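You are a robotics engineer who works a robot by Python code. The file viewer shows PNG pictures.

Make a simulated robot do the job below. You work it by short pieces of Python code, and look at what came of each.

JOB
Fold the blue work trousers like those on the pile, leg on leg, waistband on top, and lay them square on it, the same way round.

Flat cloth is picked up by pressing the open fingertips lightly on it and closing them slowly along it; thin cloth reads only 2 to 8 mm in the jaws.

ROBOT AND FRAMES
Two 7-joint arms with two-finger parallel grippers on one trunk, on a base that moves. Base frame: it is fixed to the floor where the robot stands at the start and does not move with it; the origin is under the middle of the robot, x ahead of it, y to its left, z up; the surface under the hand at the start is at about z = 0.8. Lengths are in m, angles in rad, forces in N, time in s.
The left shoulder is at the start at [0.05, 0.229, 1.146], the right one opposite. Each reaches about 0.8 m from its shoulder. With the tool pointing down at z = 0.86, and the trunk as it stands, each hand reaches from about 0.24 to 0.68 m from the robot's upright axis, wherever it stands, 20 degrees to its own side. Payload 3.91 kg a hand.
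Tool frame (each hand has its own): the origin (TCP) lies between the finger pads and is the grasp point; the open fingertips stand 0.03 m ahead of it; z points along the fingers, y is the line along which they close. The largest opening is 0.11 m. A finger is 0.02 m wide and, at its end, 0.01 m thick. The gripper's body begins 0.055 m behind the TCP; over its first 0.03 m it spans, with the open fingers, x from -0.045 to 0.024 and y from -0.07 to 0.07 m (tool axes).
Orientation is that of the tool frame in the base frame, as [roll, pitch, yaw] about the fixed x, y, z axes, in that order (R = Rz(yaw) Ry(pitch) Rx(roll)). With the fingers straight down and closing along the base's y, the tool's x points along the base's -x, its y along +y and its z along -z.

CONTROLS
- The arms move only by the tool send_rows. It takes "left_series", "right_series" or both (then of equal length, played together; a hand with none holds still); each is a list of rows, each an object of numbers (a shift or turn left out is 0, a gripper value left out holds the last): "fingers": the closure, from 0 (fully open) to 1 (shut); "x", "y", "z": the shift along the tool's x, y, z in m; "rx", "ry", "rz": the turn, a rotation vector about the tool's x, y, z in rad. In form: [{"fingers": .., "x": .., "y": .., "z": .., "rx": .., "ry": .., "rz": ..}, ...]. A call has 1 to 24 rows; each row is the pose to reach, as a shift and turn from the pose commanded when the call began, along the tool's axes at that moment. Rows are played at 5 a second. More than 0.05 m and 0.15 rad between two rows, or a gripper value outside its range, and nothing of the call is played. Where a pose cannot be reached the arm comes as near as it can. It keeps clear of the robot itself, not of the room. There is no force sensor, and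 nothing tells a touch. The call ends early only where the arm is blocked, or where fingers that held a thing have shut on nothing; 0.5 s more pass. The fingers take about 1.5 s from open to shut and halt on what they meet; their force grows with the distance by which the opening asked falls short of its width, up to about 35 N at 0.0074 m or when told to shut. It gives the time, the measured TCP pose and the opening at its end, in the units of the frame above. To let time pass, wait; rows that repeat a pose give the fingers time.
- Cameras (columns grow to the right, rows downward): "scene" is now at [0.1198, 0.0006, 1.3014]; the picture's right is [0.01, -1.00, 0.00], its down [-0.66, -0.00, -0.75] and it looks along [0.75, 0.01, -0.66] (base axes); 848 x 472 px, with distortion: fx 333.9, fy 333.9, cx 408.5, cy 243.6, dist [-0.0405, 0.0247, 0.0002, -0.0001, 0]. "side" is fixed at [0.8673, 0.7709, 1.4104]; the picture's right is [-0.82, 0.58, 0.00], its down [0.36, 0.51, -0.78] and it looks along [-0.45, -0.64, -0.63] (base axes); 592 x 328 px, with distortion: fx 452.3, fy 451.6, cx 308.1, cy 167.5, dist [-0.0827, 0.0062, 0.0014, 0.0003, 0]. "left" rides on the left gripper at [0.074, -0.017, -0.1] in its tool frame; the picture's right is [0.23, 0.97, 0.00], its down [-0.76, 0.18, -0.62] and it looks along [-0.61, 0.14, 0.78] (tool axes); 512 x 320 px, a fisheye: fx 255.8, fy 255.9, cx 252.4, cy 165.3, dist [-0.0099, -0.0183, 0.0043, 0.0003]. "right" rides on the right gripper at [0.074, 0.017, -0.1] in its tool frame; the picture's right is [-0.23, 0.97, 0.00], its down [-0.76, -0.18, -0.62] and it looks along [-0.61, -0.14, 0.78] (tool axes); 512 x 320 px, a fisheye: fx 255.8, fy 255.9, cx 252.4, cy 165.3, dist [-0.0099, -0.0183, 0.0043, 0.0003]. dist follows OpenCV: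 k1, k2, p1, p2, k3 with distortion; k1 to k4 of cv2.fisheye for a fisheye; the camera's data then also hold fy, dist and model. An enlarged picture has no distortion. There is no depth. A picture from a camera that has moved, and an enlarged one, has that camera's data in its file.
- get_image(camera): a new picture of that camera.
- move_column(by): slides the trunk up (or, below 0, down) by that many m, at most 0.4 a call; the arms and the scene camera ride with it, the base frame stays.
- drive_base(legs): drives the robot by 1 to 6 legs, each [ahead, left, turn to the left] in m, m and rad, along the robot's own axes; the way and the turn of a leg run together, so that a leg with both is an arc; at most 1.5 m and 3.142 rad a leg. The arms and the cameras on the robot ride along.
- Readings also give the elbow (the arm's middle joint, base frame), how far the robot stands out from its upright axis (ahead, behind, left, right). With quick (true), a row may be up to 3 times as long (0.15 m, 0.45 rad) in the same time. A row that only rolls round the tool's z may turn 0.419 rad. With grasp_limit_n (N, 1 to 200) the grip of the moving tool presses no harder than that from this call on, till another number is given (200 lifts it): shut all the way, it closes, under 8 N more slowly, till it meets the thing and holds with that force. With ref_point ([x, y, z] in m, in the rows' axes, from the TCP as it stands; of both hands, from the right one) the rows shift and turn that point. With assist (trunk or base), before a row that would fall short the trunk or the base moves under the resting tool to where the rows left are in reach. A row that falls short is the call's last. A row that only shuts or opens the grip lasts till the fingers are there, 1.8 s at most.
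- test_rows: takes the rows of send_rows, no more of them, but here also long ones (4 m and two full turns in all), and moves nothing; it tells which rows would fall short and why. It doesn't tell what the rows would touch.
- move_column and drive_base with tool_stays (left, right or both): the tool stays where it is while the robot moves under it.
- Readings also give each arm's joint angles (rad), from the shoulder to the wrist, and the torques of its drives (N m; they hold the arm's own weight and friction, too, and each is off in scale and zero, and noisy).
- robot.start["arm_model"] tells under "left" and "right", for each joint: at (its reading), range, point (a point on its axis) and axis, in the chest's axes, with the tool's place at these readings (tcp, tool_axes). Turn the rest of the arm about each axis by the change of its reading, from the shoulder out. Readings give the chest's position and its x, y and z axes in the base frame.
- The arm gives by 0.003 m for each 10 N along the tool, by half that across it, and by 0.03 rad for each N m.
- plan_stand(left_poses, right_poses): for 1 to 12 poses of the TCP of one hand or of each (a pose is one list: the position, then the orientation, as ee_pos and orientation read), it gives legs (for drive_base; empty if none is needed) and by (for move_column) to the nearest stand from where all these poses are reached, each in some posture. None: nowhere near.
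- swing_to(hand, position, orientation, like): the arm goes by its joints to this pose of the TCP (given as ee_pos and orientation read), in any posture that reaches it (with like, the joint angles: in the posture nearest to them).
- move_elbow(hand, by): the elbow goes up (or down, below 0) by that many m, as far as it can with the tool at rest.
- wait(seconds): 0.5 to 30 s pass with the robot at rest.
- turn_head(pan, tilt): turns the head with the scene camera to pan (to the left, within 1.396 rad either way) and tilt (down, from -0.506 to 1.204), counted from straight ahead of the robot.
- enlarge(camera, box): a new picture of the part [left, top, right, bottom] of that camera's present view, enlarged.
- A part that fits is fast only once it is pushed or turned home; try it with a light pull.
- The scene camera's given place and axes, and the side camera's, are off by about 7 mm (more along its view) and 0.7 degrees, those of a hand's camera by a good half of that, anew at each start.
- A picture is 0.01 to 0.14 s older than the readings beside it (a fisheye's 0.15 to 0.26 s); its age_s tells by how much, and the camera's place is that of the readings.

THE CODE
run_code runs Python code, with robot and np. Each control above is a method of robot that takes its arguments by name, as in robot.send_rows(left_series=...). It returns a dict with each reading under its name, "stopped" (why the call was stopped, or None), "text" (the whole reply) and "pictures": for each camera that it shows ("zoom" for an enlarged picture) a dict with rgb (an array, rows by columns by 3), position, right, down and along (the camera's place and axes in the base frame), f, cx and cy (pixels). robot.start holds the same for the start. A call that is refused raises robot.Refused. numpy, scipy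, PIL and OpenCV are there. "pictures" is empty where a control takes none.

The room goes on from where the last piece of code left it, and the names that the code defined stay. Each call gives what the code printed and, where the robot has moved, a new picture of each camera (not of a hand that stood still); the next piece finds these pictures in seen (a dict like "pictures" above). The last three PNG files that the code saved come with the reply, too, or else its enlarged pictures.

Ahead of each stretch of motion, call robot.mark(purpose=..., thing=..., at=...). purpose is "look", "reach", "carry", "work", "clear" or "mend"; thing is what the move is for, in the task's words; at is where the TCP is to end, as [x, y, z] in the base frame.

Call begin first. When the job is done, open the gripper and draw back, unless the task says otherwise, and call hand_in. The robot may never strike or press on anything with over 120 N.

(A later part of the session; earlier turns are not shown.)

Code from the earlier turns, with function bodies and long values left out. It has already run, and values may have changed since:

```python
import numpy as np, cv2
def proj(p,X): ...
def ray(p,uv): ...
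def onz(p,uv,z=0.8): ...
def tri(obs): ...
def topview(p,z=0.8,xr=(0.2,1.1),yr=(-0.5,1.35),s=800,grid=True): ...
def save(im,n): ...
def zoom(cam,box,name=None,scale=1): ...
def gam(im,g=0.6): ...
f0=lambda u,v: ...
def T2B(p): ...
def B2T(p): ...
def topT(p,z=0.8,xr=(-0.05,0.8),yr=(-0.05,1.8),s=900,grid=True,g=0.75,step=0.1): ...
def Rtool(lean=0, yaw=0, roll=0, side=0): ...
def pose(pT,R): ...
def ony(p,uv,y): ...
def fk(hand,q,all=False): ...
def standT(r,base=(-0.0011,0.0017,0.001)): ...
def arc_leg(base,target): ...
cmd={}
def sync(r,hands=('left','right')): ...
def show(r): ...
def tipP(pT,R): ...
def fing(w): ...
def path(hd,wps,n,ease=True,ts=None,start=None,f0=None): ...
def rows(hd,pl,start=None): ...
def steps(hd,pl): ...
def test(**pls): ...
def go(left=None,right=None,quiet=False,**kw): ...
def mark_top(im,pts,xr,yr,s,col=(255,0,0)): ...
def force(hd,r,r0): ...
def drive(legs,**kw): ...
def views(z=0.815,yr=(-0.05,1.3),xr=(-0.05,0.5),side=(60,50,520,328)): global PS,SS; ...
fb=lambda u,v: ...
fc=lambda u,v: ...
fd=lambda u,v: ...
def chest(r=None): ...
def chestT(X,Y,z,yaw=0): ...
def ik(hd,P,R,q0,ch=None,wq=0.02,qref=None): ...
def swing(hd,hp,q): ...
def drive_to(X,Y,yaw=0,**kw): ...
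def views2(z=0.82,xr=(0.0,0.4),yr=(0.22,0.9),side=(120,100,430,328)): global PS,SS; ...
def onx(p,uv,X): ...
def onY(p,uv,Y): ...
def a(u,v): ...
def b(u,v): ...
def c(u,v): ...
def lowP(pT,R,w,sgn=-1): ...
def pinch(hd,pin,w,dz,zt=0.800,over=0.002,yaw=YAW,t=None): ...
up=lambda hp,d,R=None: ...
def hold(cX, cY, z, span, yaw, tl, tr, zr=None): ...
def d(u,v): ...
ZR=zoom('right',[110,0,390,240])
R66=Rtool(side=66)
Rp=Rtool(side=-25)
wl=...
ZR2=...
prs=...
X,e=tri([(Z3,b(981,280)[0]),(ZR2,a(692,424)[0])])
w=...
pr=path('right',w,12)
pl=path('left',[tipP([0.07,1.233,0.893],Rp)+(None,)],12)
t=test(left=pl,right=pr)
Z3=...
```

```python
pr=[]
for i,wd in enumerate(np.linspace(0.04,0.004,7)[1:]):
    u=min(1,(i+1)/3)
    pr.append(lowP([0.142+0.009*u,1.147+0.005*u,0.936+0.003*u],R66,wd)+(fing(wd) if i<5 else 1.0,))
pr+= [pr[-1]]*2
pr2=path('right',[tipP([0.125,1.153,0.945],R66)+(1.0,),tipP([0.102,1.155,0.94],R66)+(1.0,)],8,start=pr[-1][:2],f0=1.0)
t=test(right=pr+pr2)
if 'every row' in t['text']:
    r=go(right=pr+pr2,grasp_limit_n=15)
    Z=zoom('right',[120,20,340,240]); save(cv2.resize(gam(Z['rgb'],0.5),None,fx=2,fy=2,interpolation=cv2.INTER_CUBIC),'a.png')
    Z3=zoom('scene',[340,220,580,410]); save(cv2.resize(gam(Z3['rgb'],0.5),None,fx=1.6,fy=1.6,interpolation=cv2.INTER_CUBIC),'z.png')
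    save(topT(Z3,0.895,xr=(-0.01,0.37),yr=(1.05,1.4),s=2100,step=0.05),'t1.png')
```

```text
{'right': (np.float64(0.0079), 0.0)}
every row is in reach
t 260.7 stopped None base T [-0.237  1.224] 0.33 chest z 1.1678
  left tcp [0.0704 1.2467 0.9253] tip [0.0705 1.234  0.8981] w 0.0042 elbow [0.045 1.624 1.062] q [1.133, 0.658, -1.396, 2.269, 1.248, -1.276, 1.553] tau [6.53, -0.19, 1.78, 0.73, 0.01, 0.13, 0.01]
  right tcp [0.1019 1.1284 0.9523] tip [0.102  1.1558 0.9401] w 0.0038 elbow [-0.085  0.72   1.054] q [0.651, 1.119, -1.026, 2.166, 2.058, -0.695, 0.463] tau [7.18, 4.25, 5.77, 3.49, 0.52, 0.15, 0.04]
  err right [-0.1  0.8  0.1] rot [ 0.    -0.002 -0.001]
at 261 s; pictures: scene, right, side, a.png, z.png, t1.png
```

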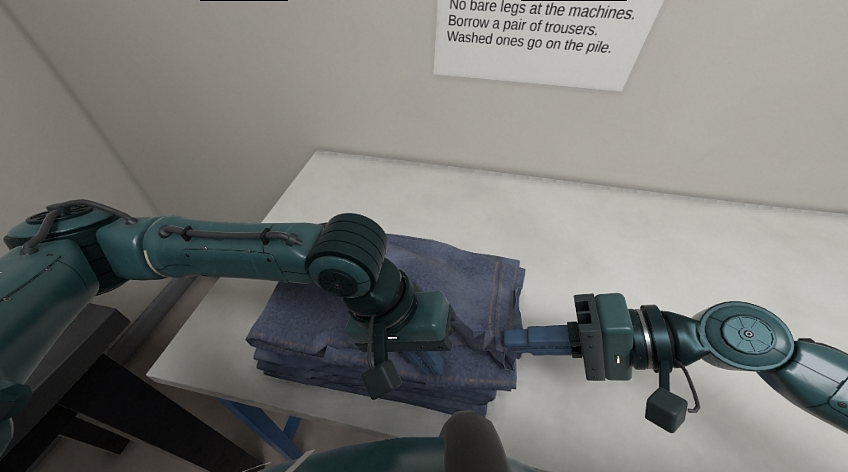

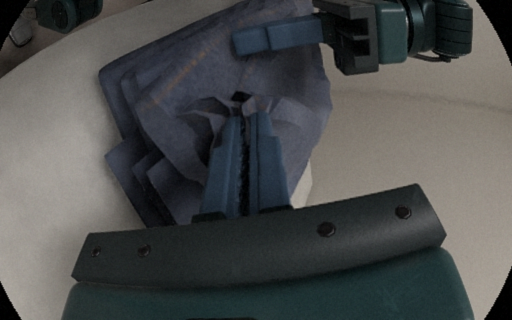

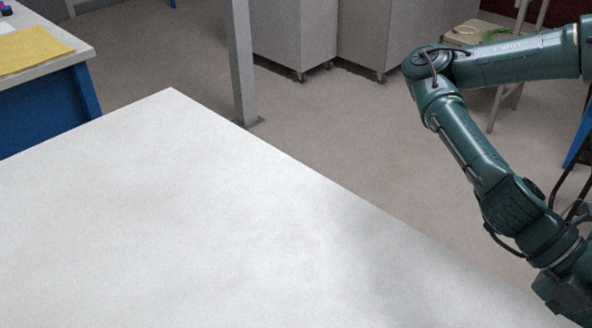

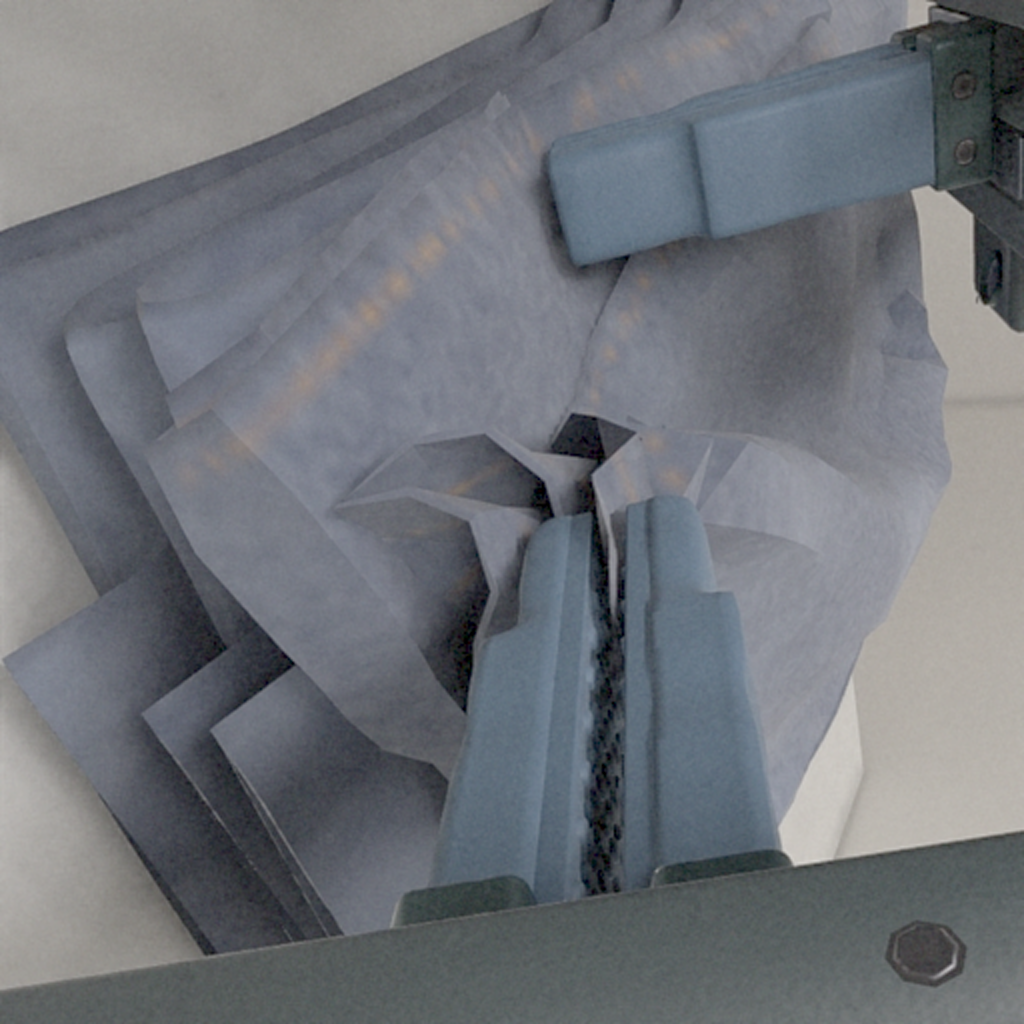

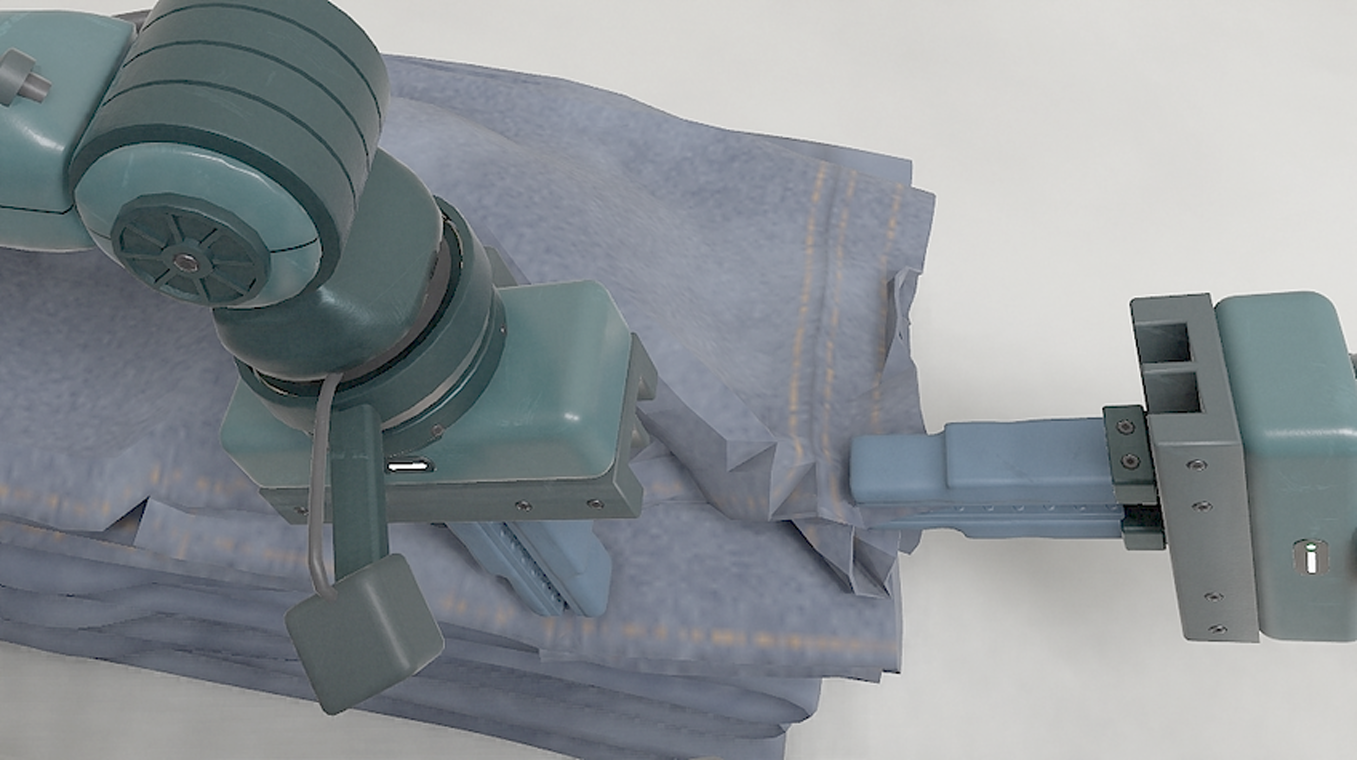

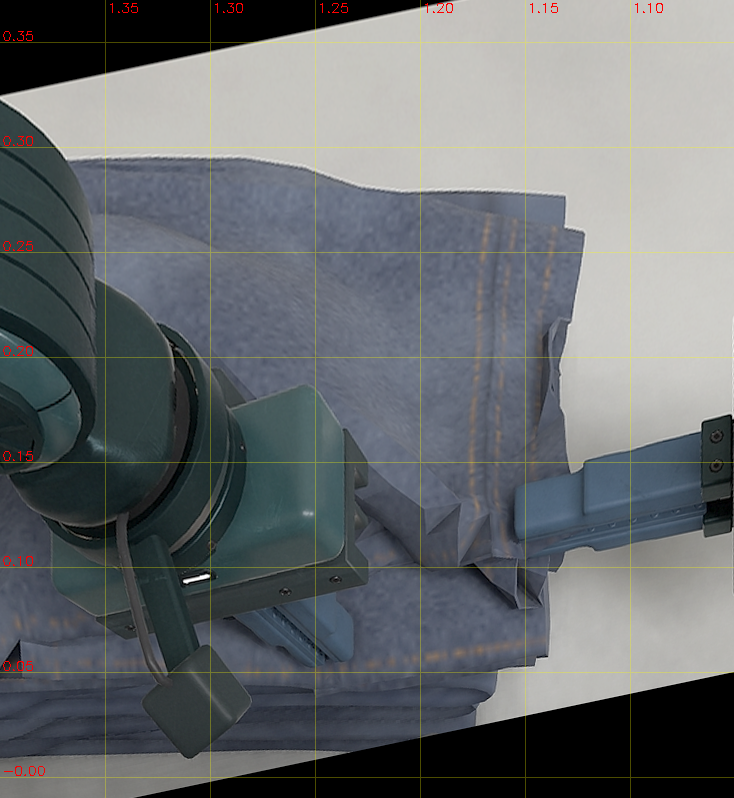

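```python
pr=path('right',[tipP([0.107,1.140,0.931],R66)+(1.0,)],4)
low=np.array([0.107,1.139,0.929])
o=[lowP(low,R66,wd)+(fing(wd),) for wd in (0.016,0.028,0.04)]
out=path('right',[lowP(low+[0,-0.025,-0.002],R66,0.05)+(fing(0.05),),lowP([0.125,1.075,0.93],Rtool(side=60),0.065)+(fing(0.065),)],8,start=o[-1][:2],f0=fing(0.04))
t=test(right=pr+o+out)
if 'every row' in t['text']:
    r=go(right=pr)
    robot.mark(purpose='clear',thing='upper waist corner of the blue work trousers',at=list(map(float,out[-1][0])))
    r=go(right=o+out)
    ZR=zoom('right',[110,0,390,240]); save(cv2.resize(gam(ZR['rgb'],0.5),None,fx=2,fy=2,interpolation=cv2.INTER_CUBIC),'a.png')
    Z3=zoom('scene',[340,220,580,410]); save(cv2.resize(gam(Z3['rgb'],0.5),None,fx=1.6,fy=1.6,interpolation=cv2.INTER_CUBIC),'z.png')
    save(topT(Z3,0.895,xr=(-0.01,0.37),yr=(1.05,1.4),s=2100,step=0.05),'t1.png')
```

```text
{'right': (np.float64(0.0096), 0.027)}
every row is in reach
t 262.1 stopped None base T [-0.237  1.224] 0.33 chest z 1.1678
  left tcp [0.0704 1.2467 0.9253] tip [0.0705 1.234  0.8981] w 0.0042 elbow [0.045 1.624 1.062] q [1.133, 0.658, -1.396, 2.269, 1.246, -1.276, 1.553] tau [6.42, -0.12, 1.71, 0.55, -0.02, 0.09, 0.02]
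  right tcp [0.107  1.1133 0.9433] tip [0.1071 1.1407 0.9311] w 0.0038 elbow [-0.093  0.717  1.055] q [0.613, 1.14, -0.998, 2.124, 2.122, -0.724, 0.367] tau [7.86, 4.53, 5.88, 2.33, 0.71, 0.07, 0.01]
  err right [-0.   0.7  0.1] rot [ 0.    -0.002 -0.001]
t 264.7 stopped None base T [-0.237  1.224] 0.33 chest z 1.1678
  left tcp [0.0704 1.2467 0.9253] tip [0.0705 1.234  0.8981] w 0.0042 elbow [0.045 1.624 1.062] q [1.133, 0.658, -1.396, 2.269, 1.246, -1.276, 1.553] tau [6.52, -0.15, 1.66, 0.63, 0.03, 0.08, -0.01]
  right tcp [0.1247 1.0651 0.9739] tip [0.1248 1.0912 0.959 ] w 0.0634 elbow [-0.102  0.703  1.087] q [0.691, 1.244, -0.92, 2.101, 2.168, -0.885, 0.415] tau [8.56, 5.46, 6.8, 2.69, 0.54, 0.31, 0.14]
  err right [-0.3 -0.1  0.8] rot [-0.002 -0.003 -0.002]
at 265 s; pictures: scene, right, side, a.png, z.png, t1.png
```

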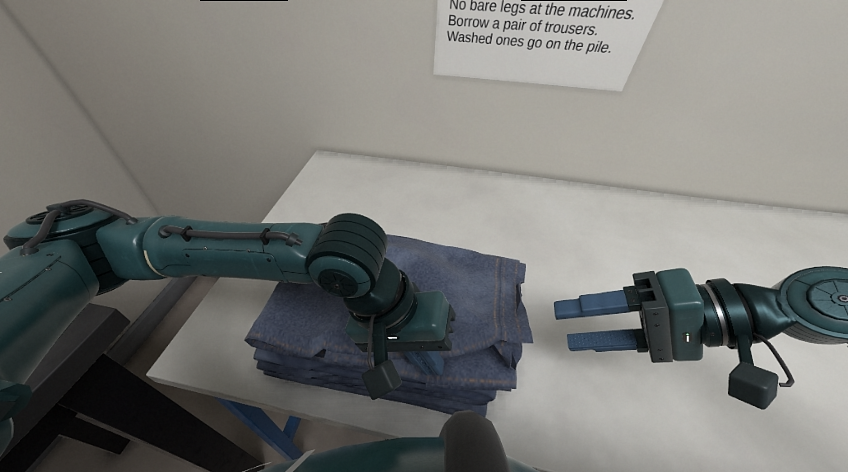

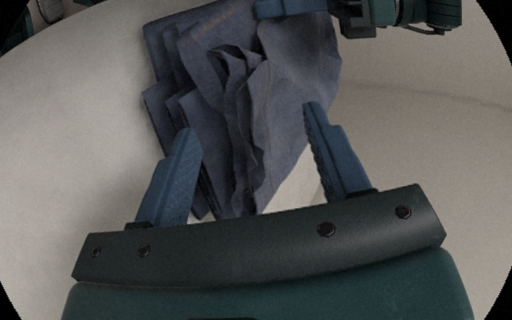

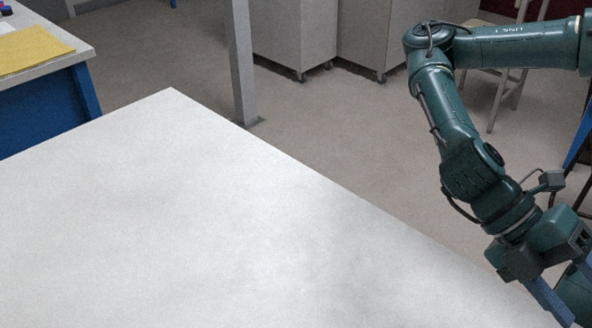

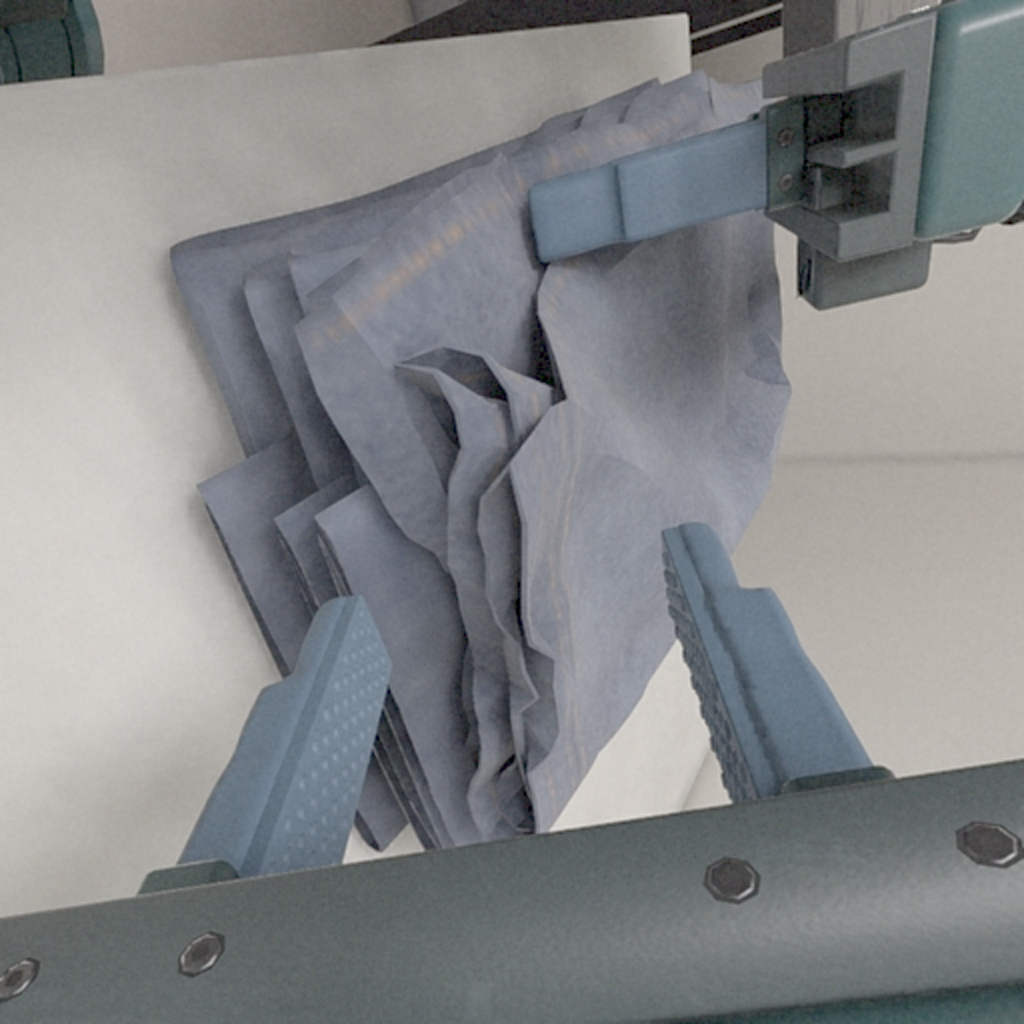

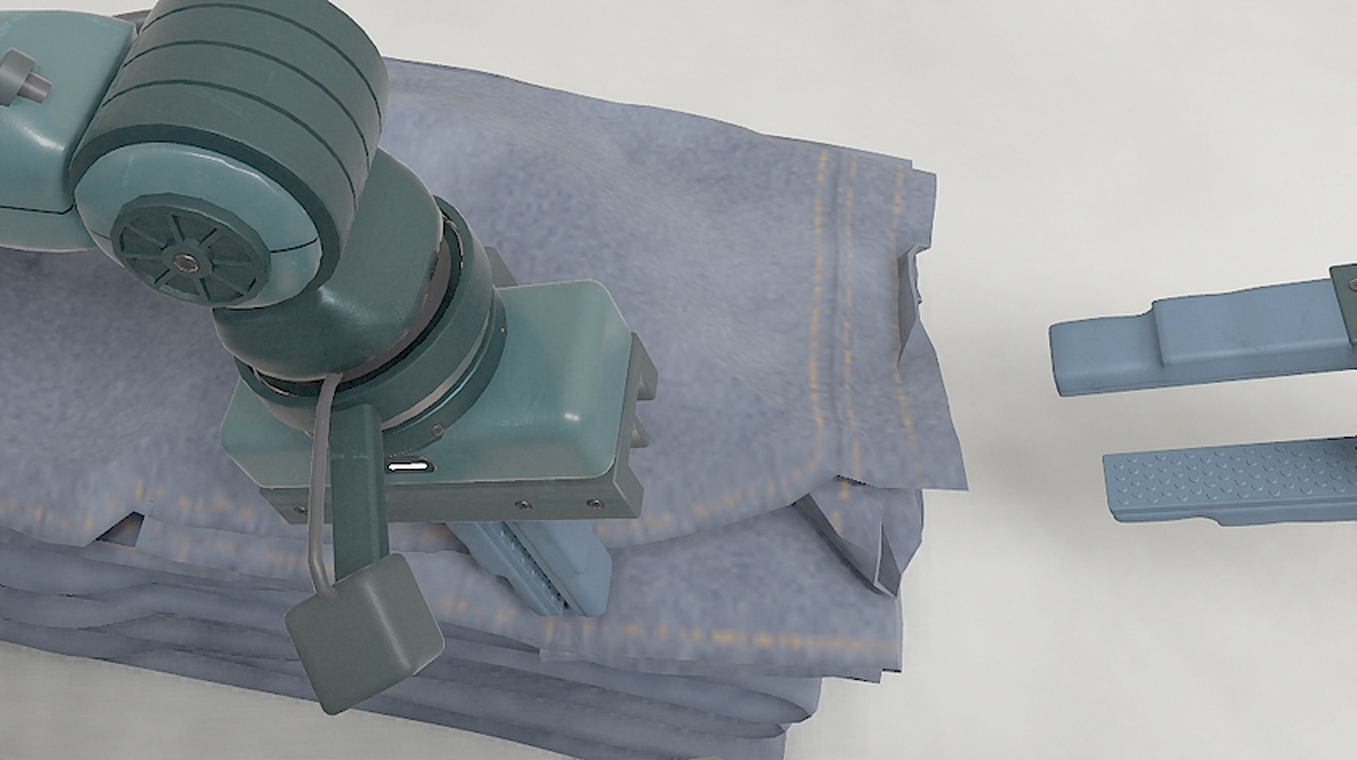

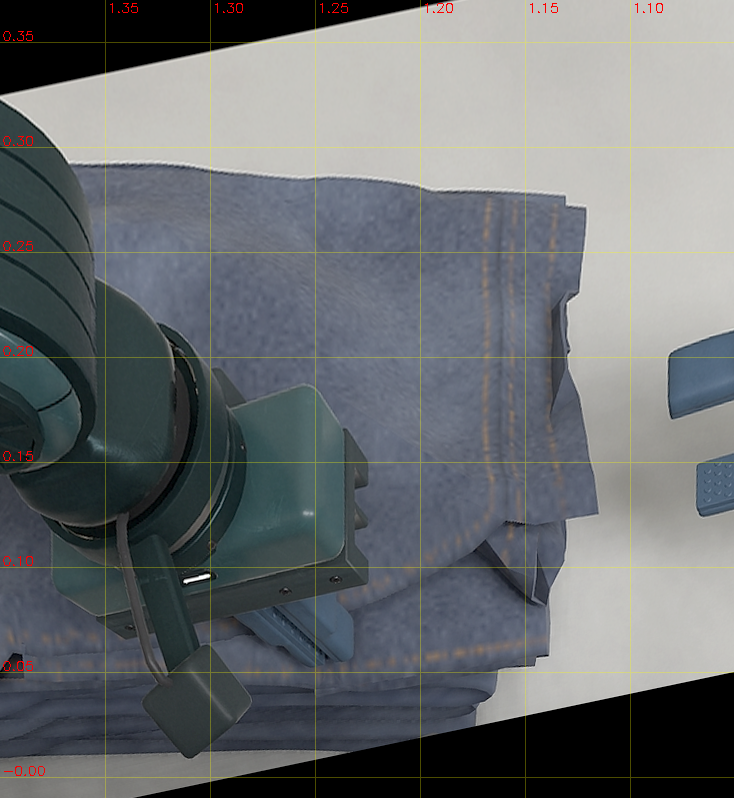

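```python
pl=path('left',[tipP([0.066,1.25,0.945],Rp)+(fing(0.01),),tipP([0.08,1.36,1.035],Rtool(side=-22))+(fing(0.06),),tipP([0.13,1.52,1.07],Rtool(side=-15))+(0.0,)],14)
pr=path('right',[tipP([0.13,1.04,1.0],Rtool(side=45))+(fing(0.09),),tipP([0.135,0.99,1.06],Rtool(side=25))+(0.0,)],14)
t=test(left=pl,right=pr)
if 'every row' in t['text']:
    robot.mark(purpose='clear',thing='folded blue work trousers on the pile',at=list(map(float,pl[-1][0])))
    r=go(left=pl,right=pr)
    ZS=zoom('scene',[200,200,600,440]); save(cv2.resize(gam(ZS['rgb'],0.55),None,fx=1.6,fy=1.6,interpolation=cv2.INTER_CUBIC),'b.png')
    save(topT(ZS,0.89,xr=(-0.01,0.37),yr=(1.05,1.56),s=2100,step=0.05),'t1.png')
    ZL=zoom('left',[40,0,400,240]); save(cv2.resize(gam(ZL['rgb'],0.5),None,fx=2,fy=2,interpolation=cv2.INTER_CUBIC),'c.png')
```

```text
{'left': (np.float64(0.0355), 0.024), 'right': (np.float64(0.0134), 0.057)}
every row is in reach
t 267.9 stopped None base T [-0.237  1.224] 0.33 chest z 1.1664
  left tcp [0.1305 1.5274 1.0998] tip [0.1305 1.5196 1.0708] w 0.11 elbow [-0.088  1.743  1.16 ] q [1.401, 1.292, -0.974, 2.004, 1.918, -1.803, 0.787] tau [8.23, 0.36, 4.96, -0.34, 0.14, 0.1, 0.05]
  right tcp [0.1354 0.9773 1.0872] tip [0.1355 0.99   1.06  ] w 0.1084 elbow [-0.066  0.706  1.14 ] q [1.246, 1.216, -0.864, 2.066, 1.951, -1.637, 0.908] tau [9.18, 1.35, 6.07, -0.2, 0.33, 0.32, 0.03]
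  err left [ 0.5 -0.4  0.8] rot [-0. -0. -0.]
  err right [0.4 0.  0. ] rot [-0.    -0.003  0.002]
at 268 s; pictures: scene, right, left, side, b.png, t1.png, c.png
```

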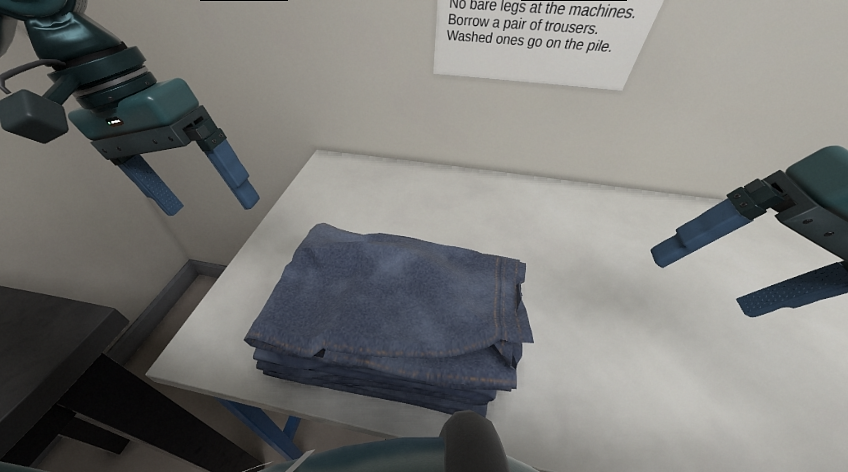

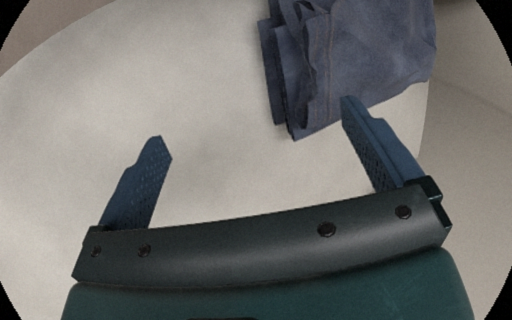

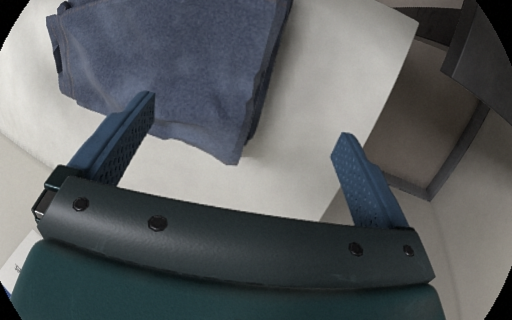

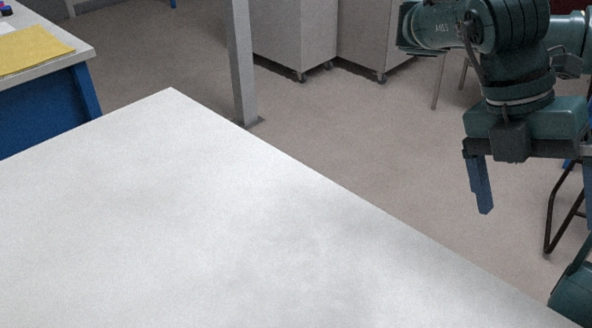

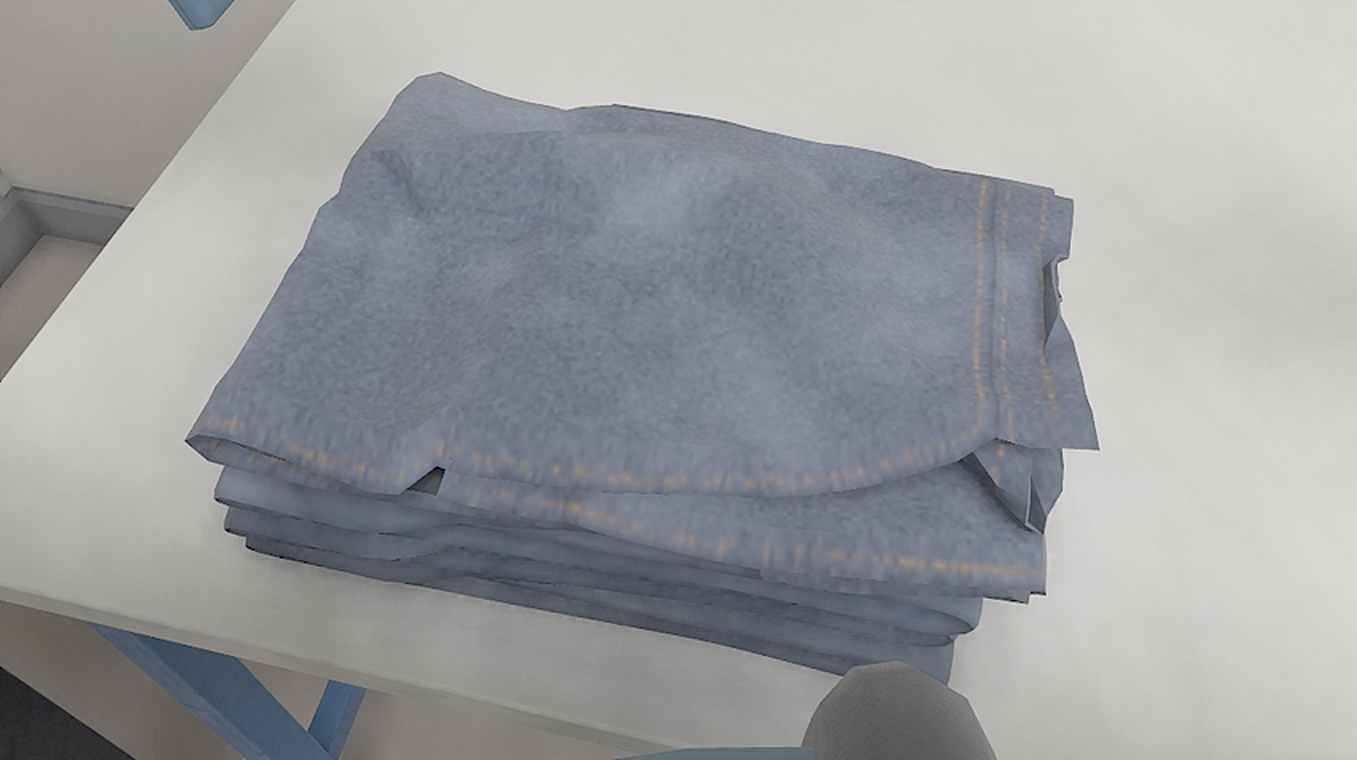

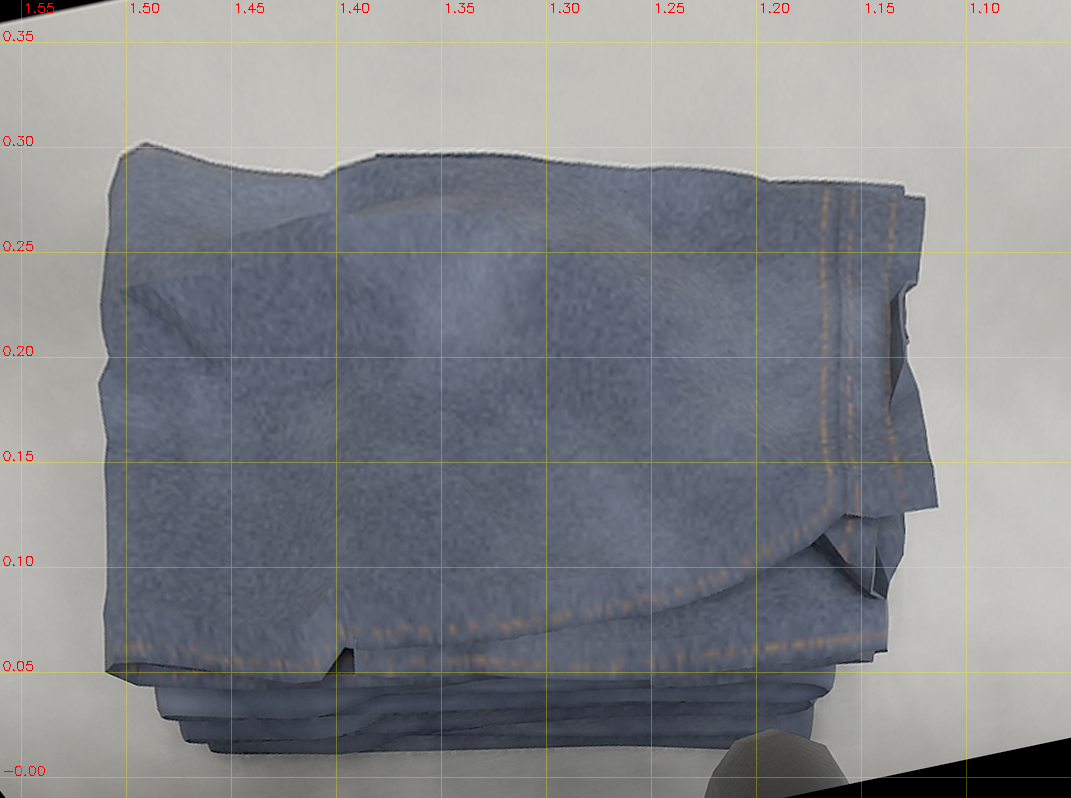

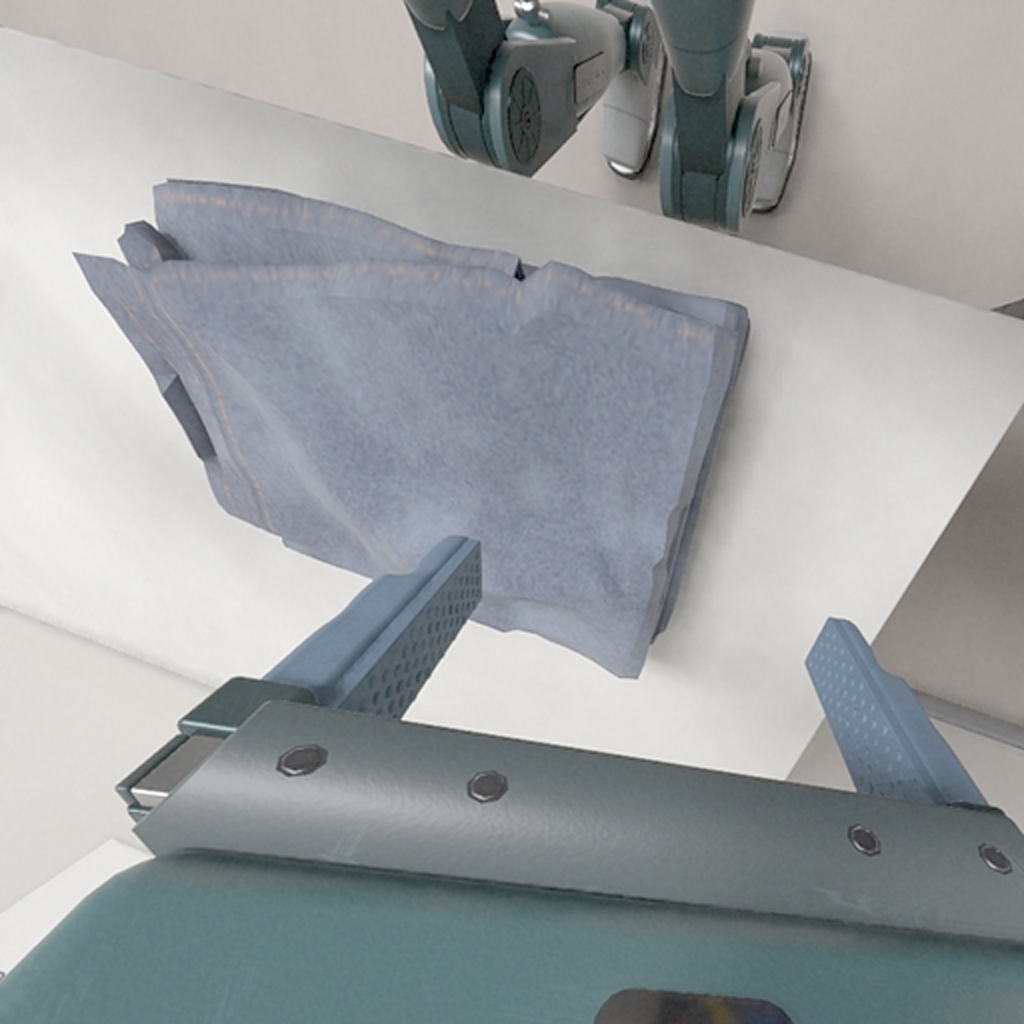

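```python
res={}
for n,obs in dict(upper=[(ZR,a(510,465)),(ZS,b(1099,449))],inner=[(ZR,a(397,367)),(ZS,b(1040,533))],wfar=[(ZR,a(537,832)),(ZS,b(1073,199))],rnear=[(ZL,a(155,188)),(ZS,b(1045,592))],lfar=[(ZL,a(625,674)),(ZS,b(438,73))],lnear=[(ZL,a(735,320)),(ZS,b(186,440))]).items():
    X,e=tri([(p_,u[0]) for p_,u in obs]);res[n]=B2T(X);print(n,B2T(X).round(3),e)
print('waist corner gap (flat)',np.linalg.norm((res['inner']-res['upper'])[:2]).round(3))
v=res['lfar']-res['lnear'];print('left fold turn',np.degrees(np.arctan2(v[1],v[0])).round(1))
print('pile near-left now',B2T(onz(ZS,b(215,497),0.875))[0].round(3),'(before 0.034,1.492)')
```

```text
upper [0.106 1.126 0.937] [array([-5.3, -7. ]), array([ 0.6, -6.9])]
inner [0.085 1.141 0.898] [array([-4.3, -5.3]), array([-0.4, -5.5])]
wfar [0.259 1.124 0.91 ] [array([-1.2, -1.8]), array([ 1. , -1.8])]
rnear [0.061 1.138 0.902] [array([ 1.6, -4.1]), array([ 3.2, -7.5])]
lfar [0.288 1.482 0.907] [array([ 1. , -1.7]), array([ 1.2, -3.4])]
lnear [0.046 1.497 0.907] [array([ 1.9, -2.3]), array([ 3.3, -2.6])]
waist corner gap (flat) 0.026
left fold turn -3.6
pile near-left now [0.034 1.491 0.875] (before 0.034,1.492)
at 268 s; pictures: none, as the robot has not moved
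```

Request:
hand_in()

```text
Handed in.
```

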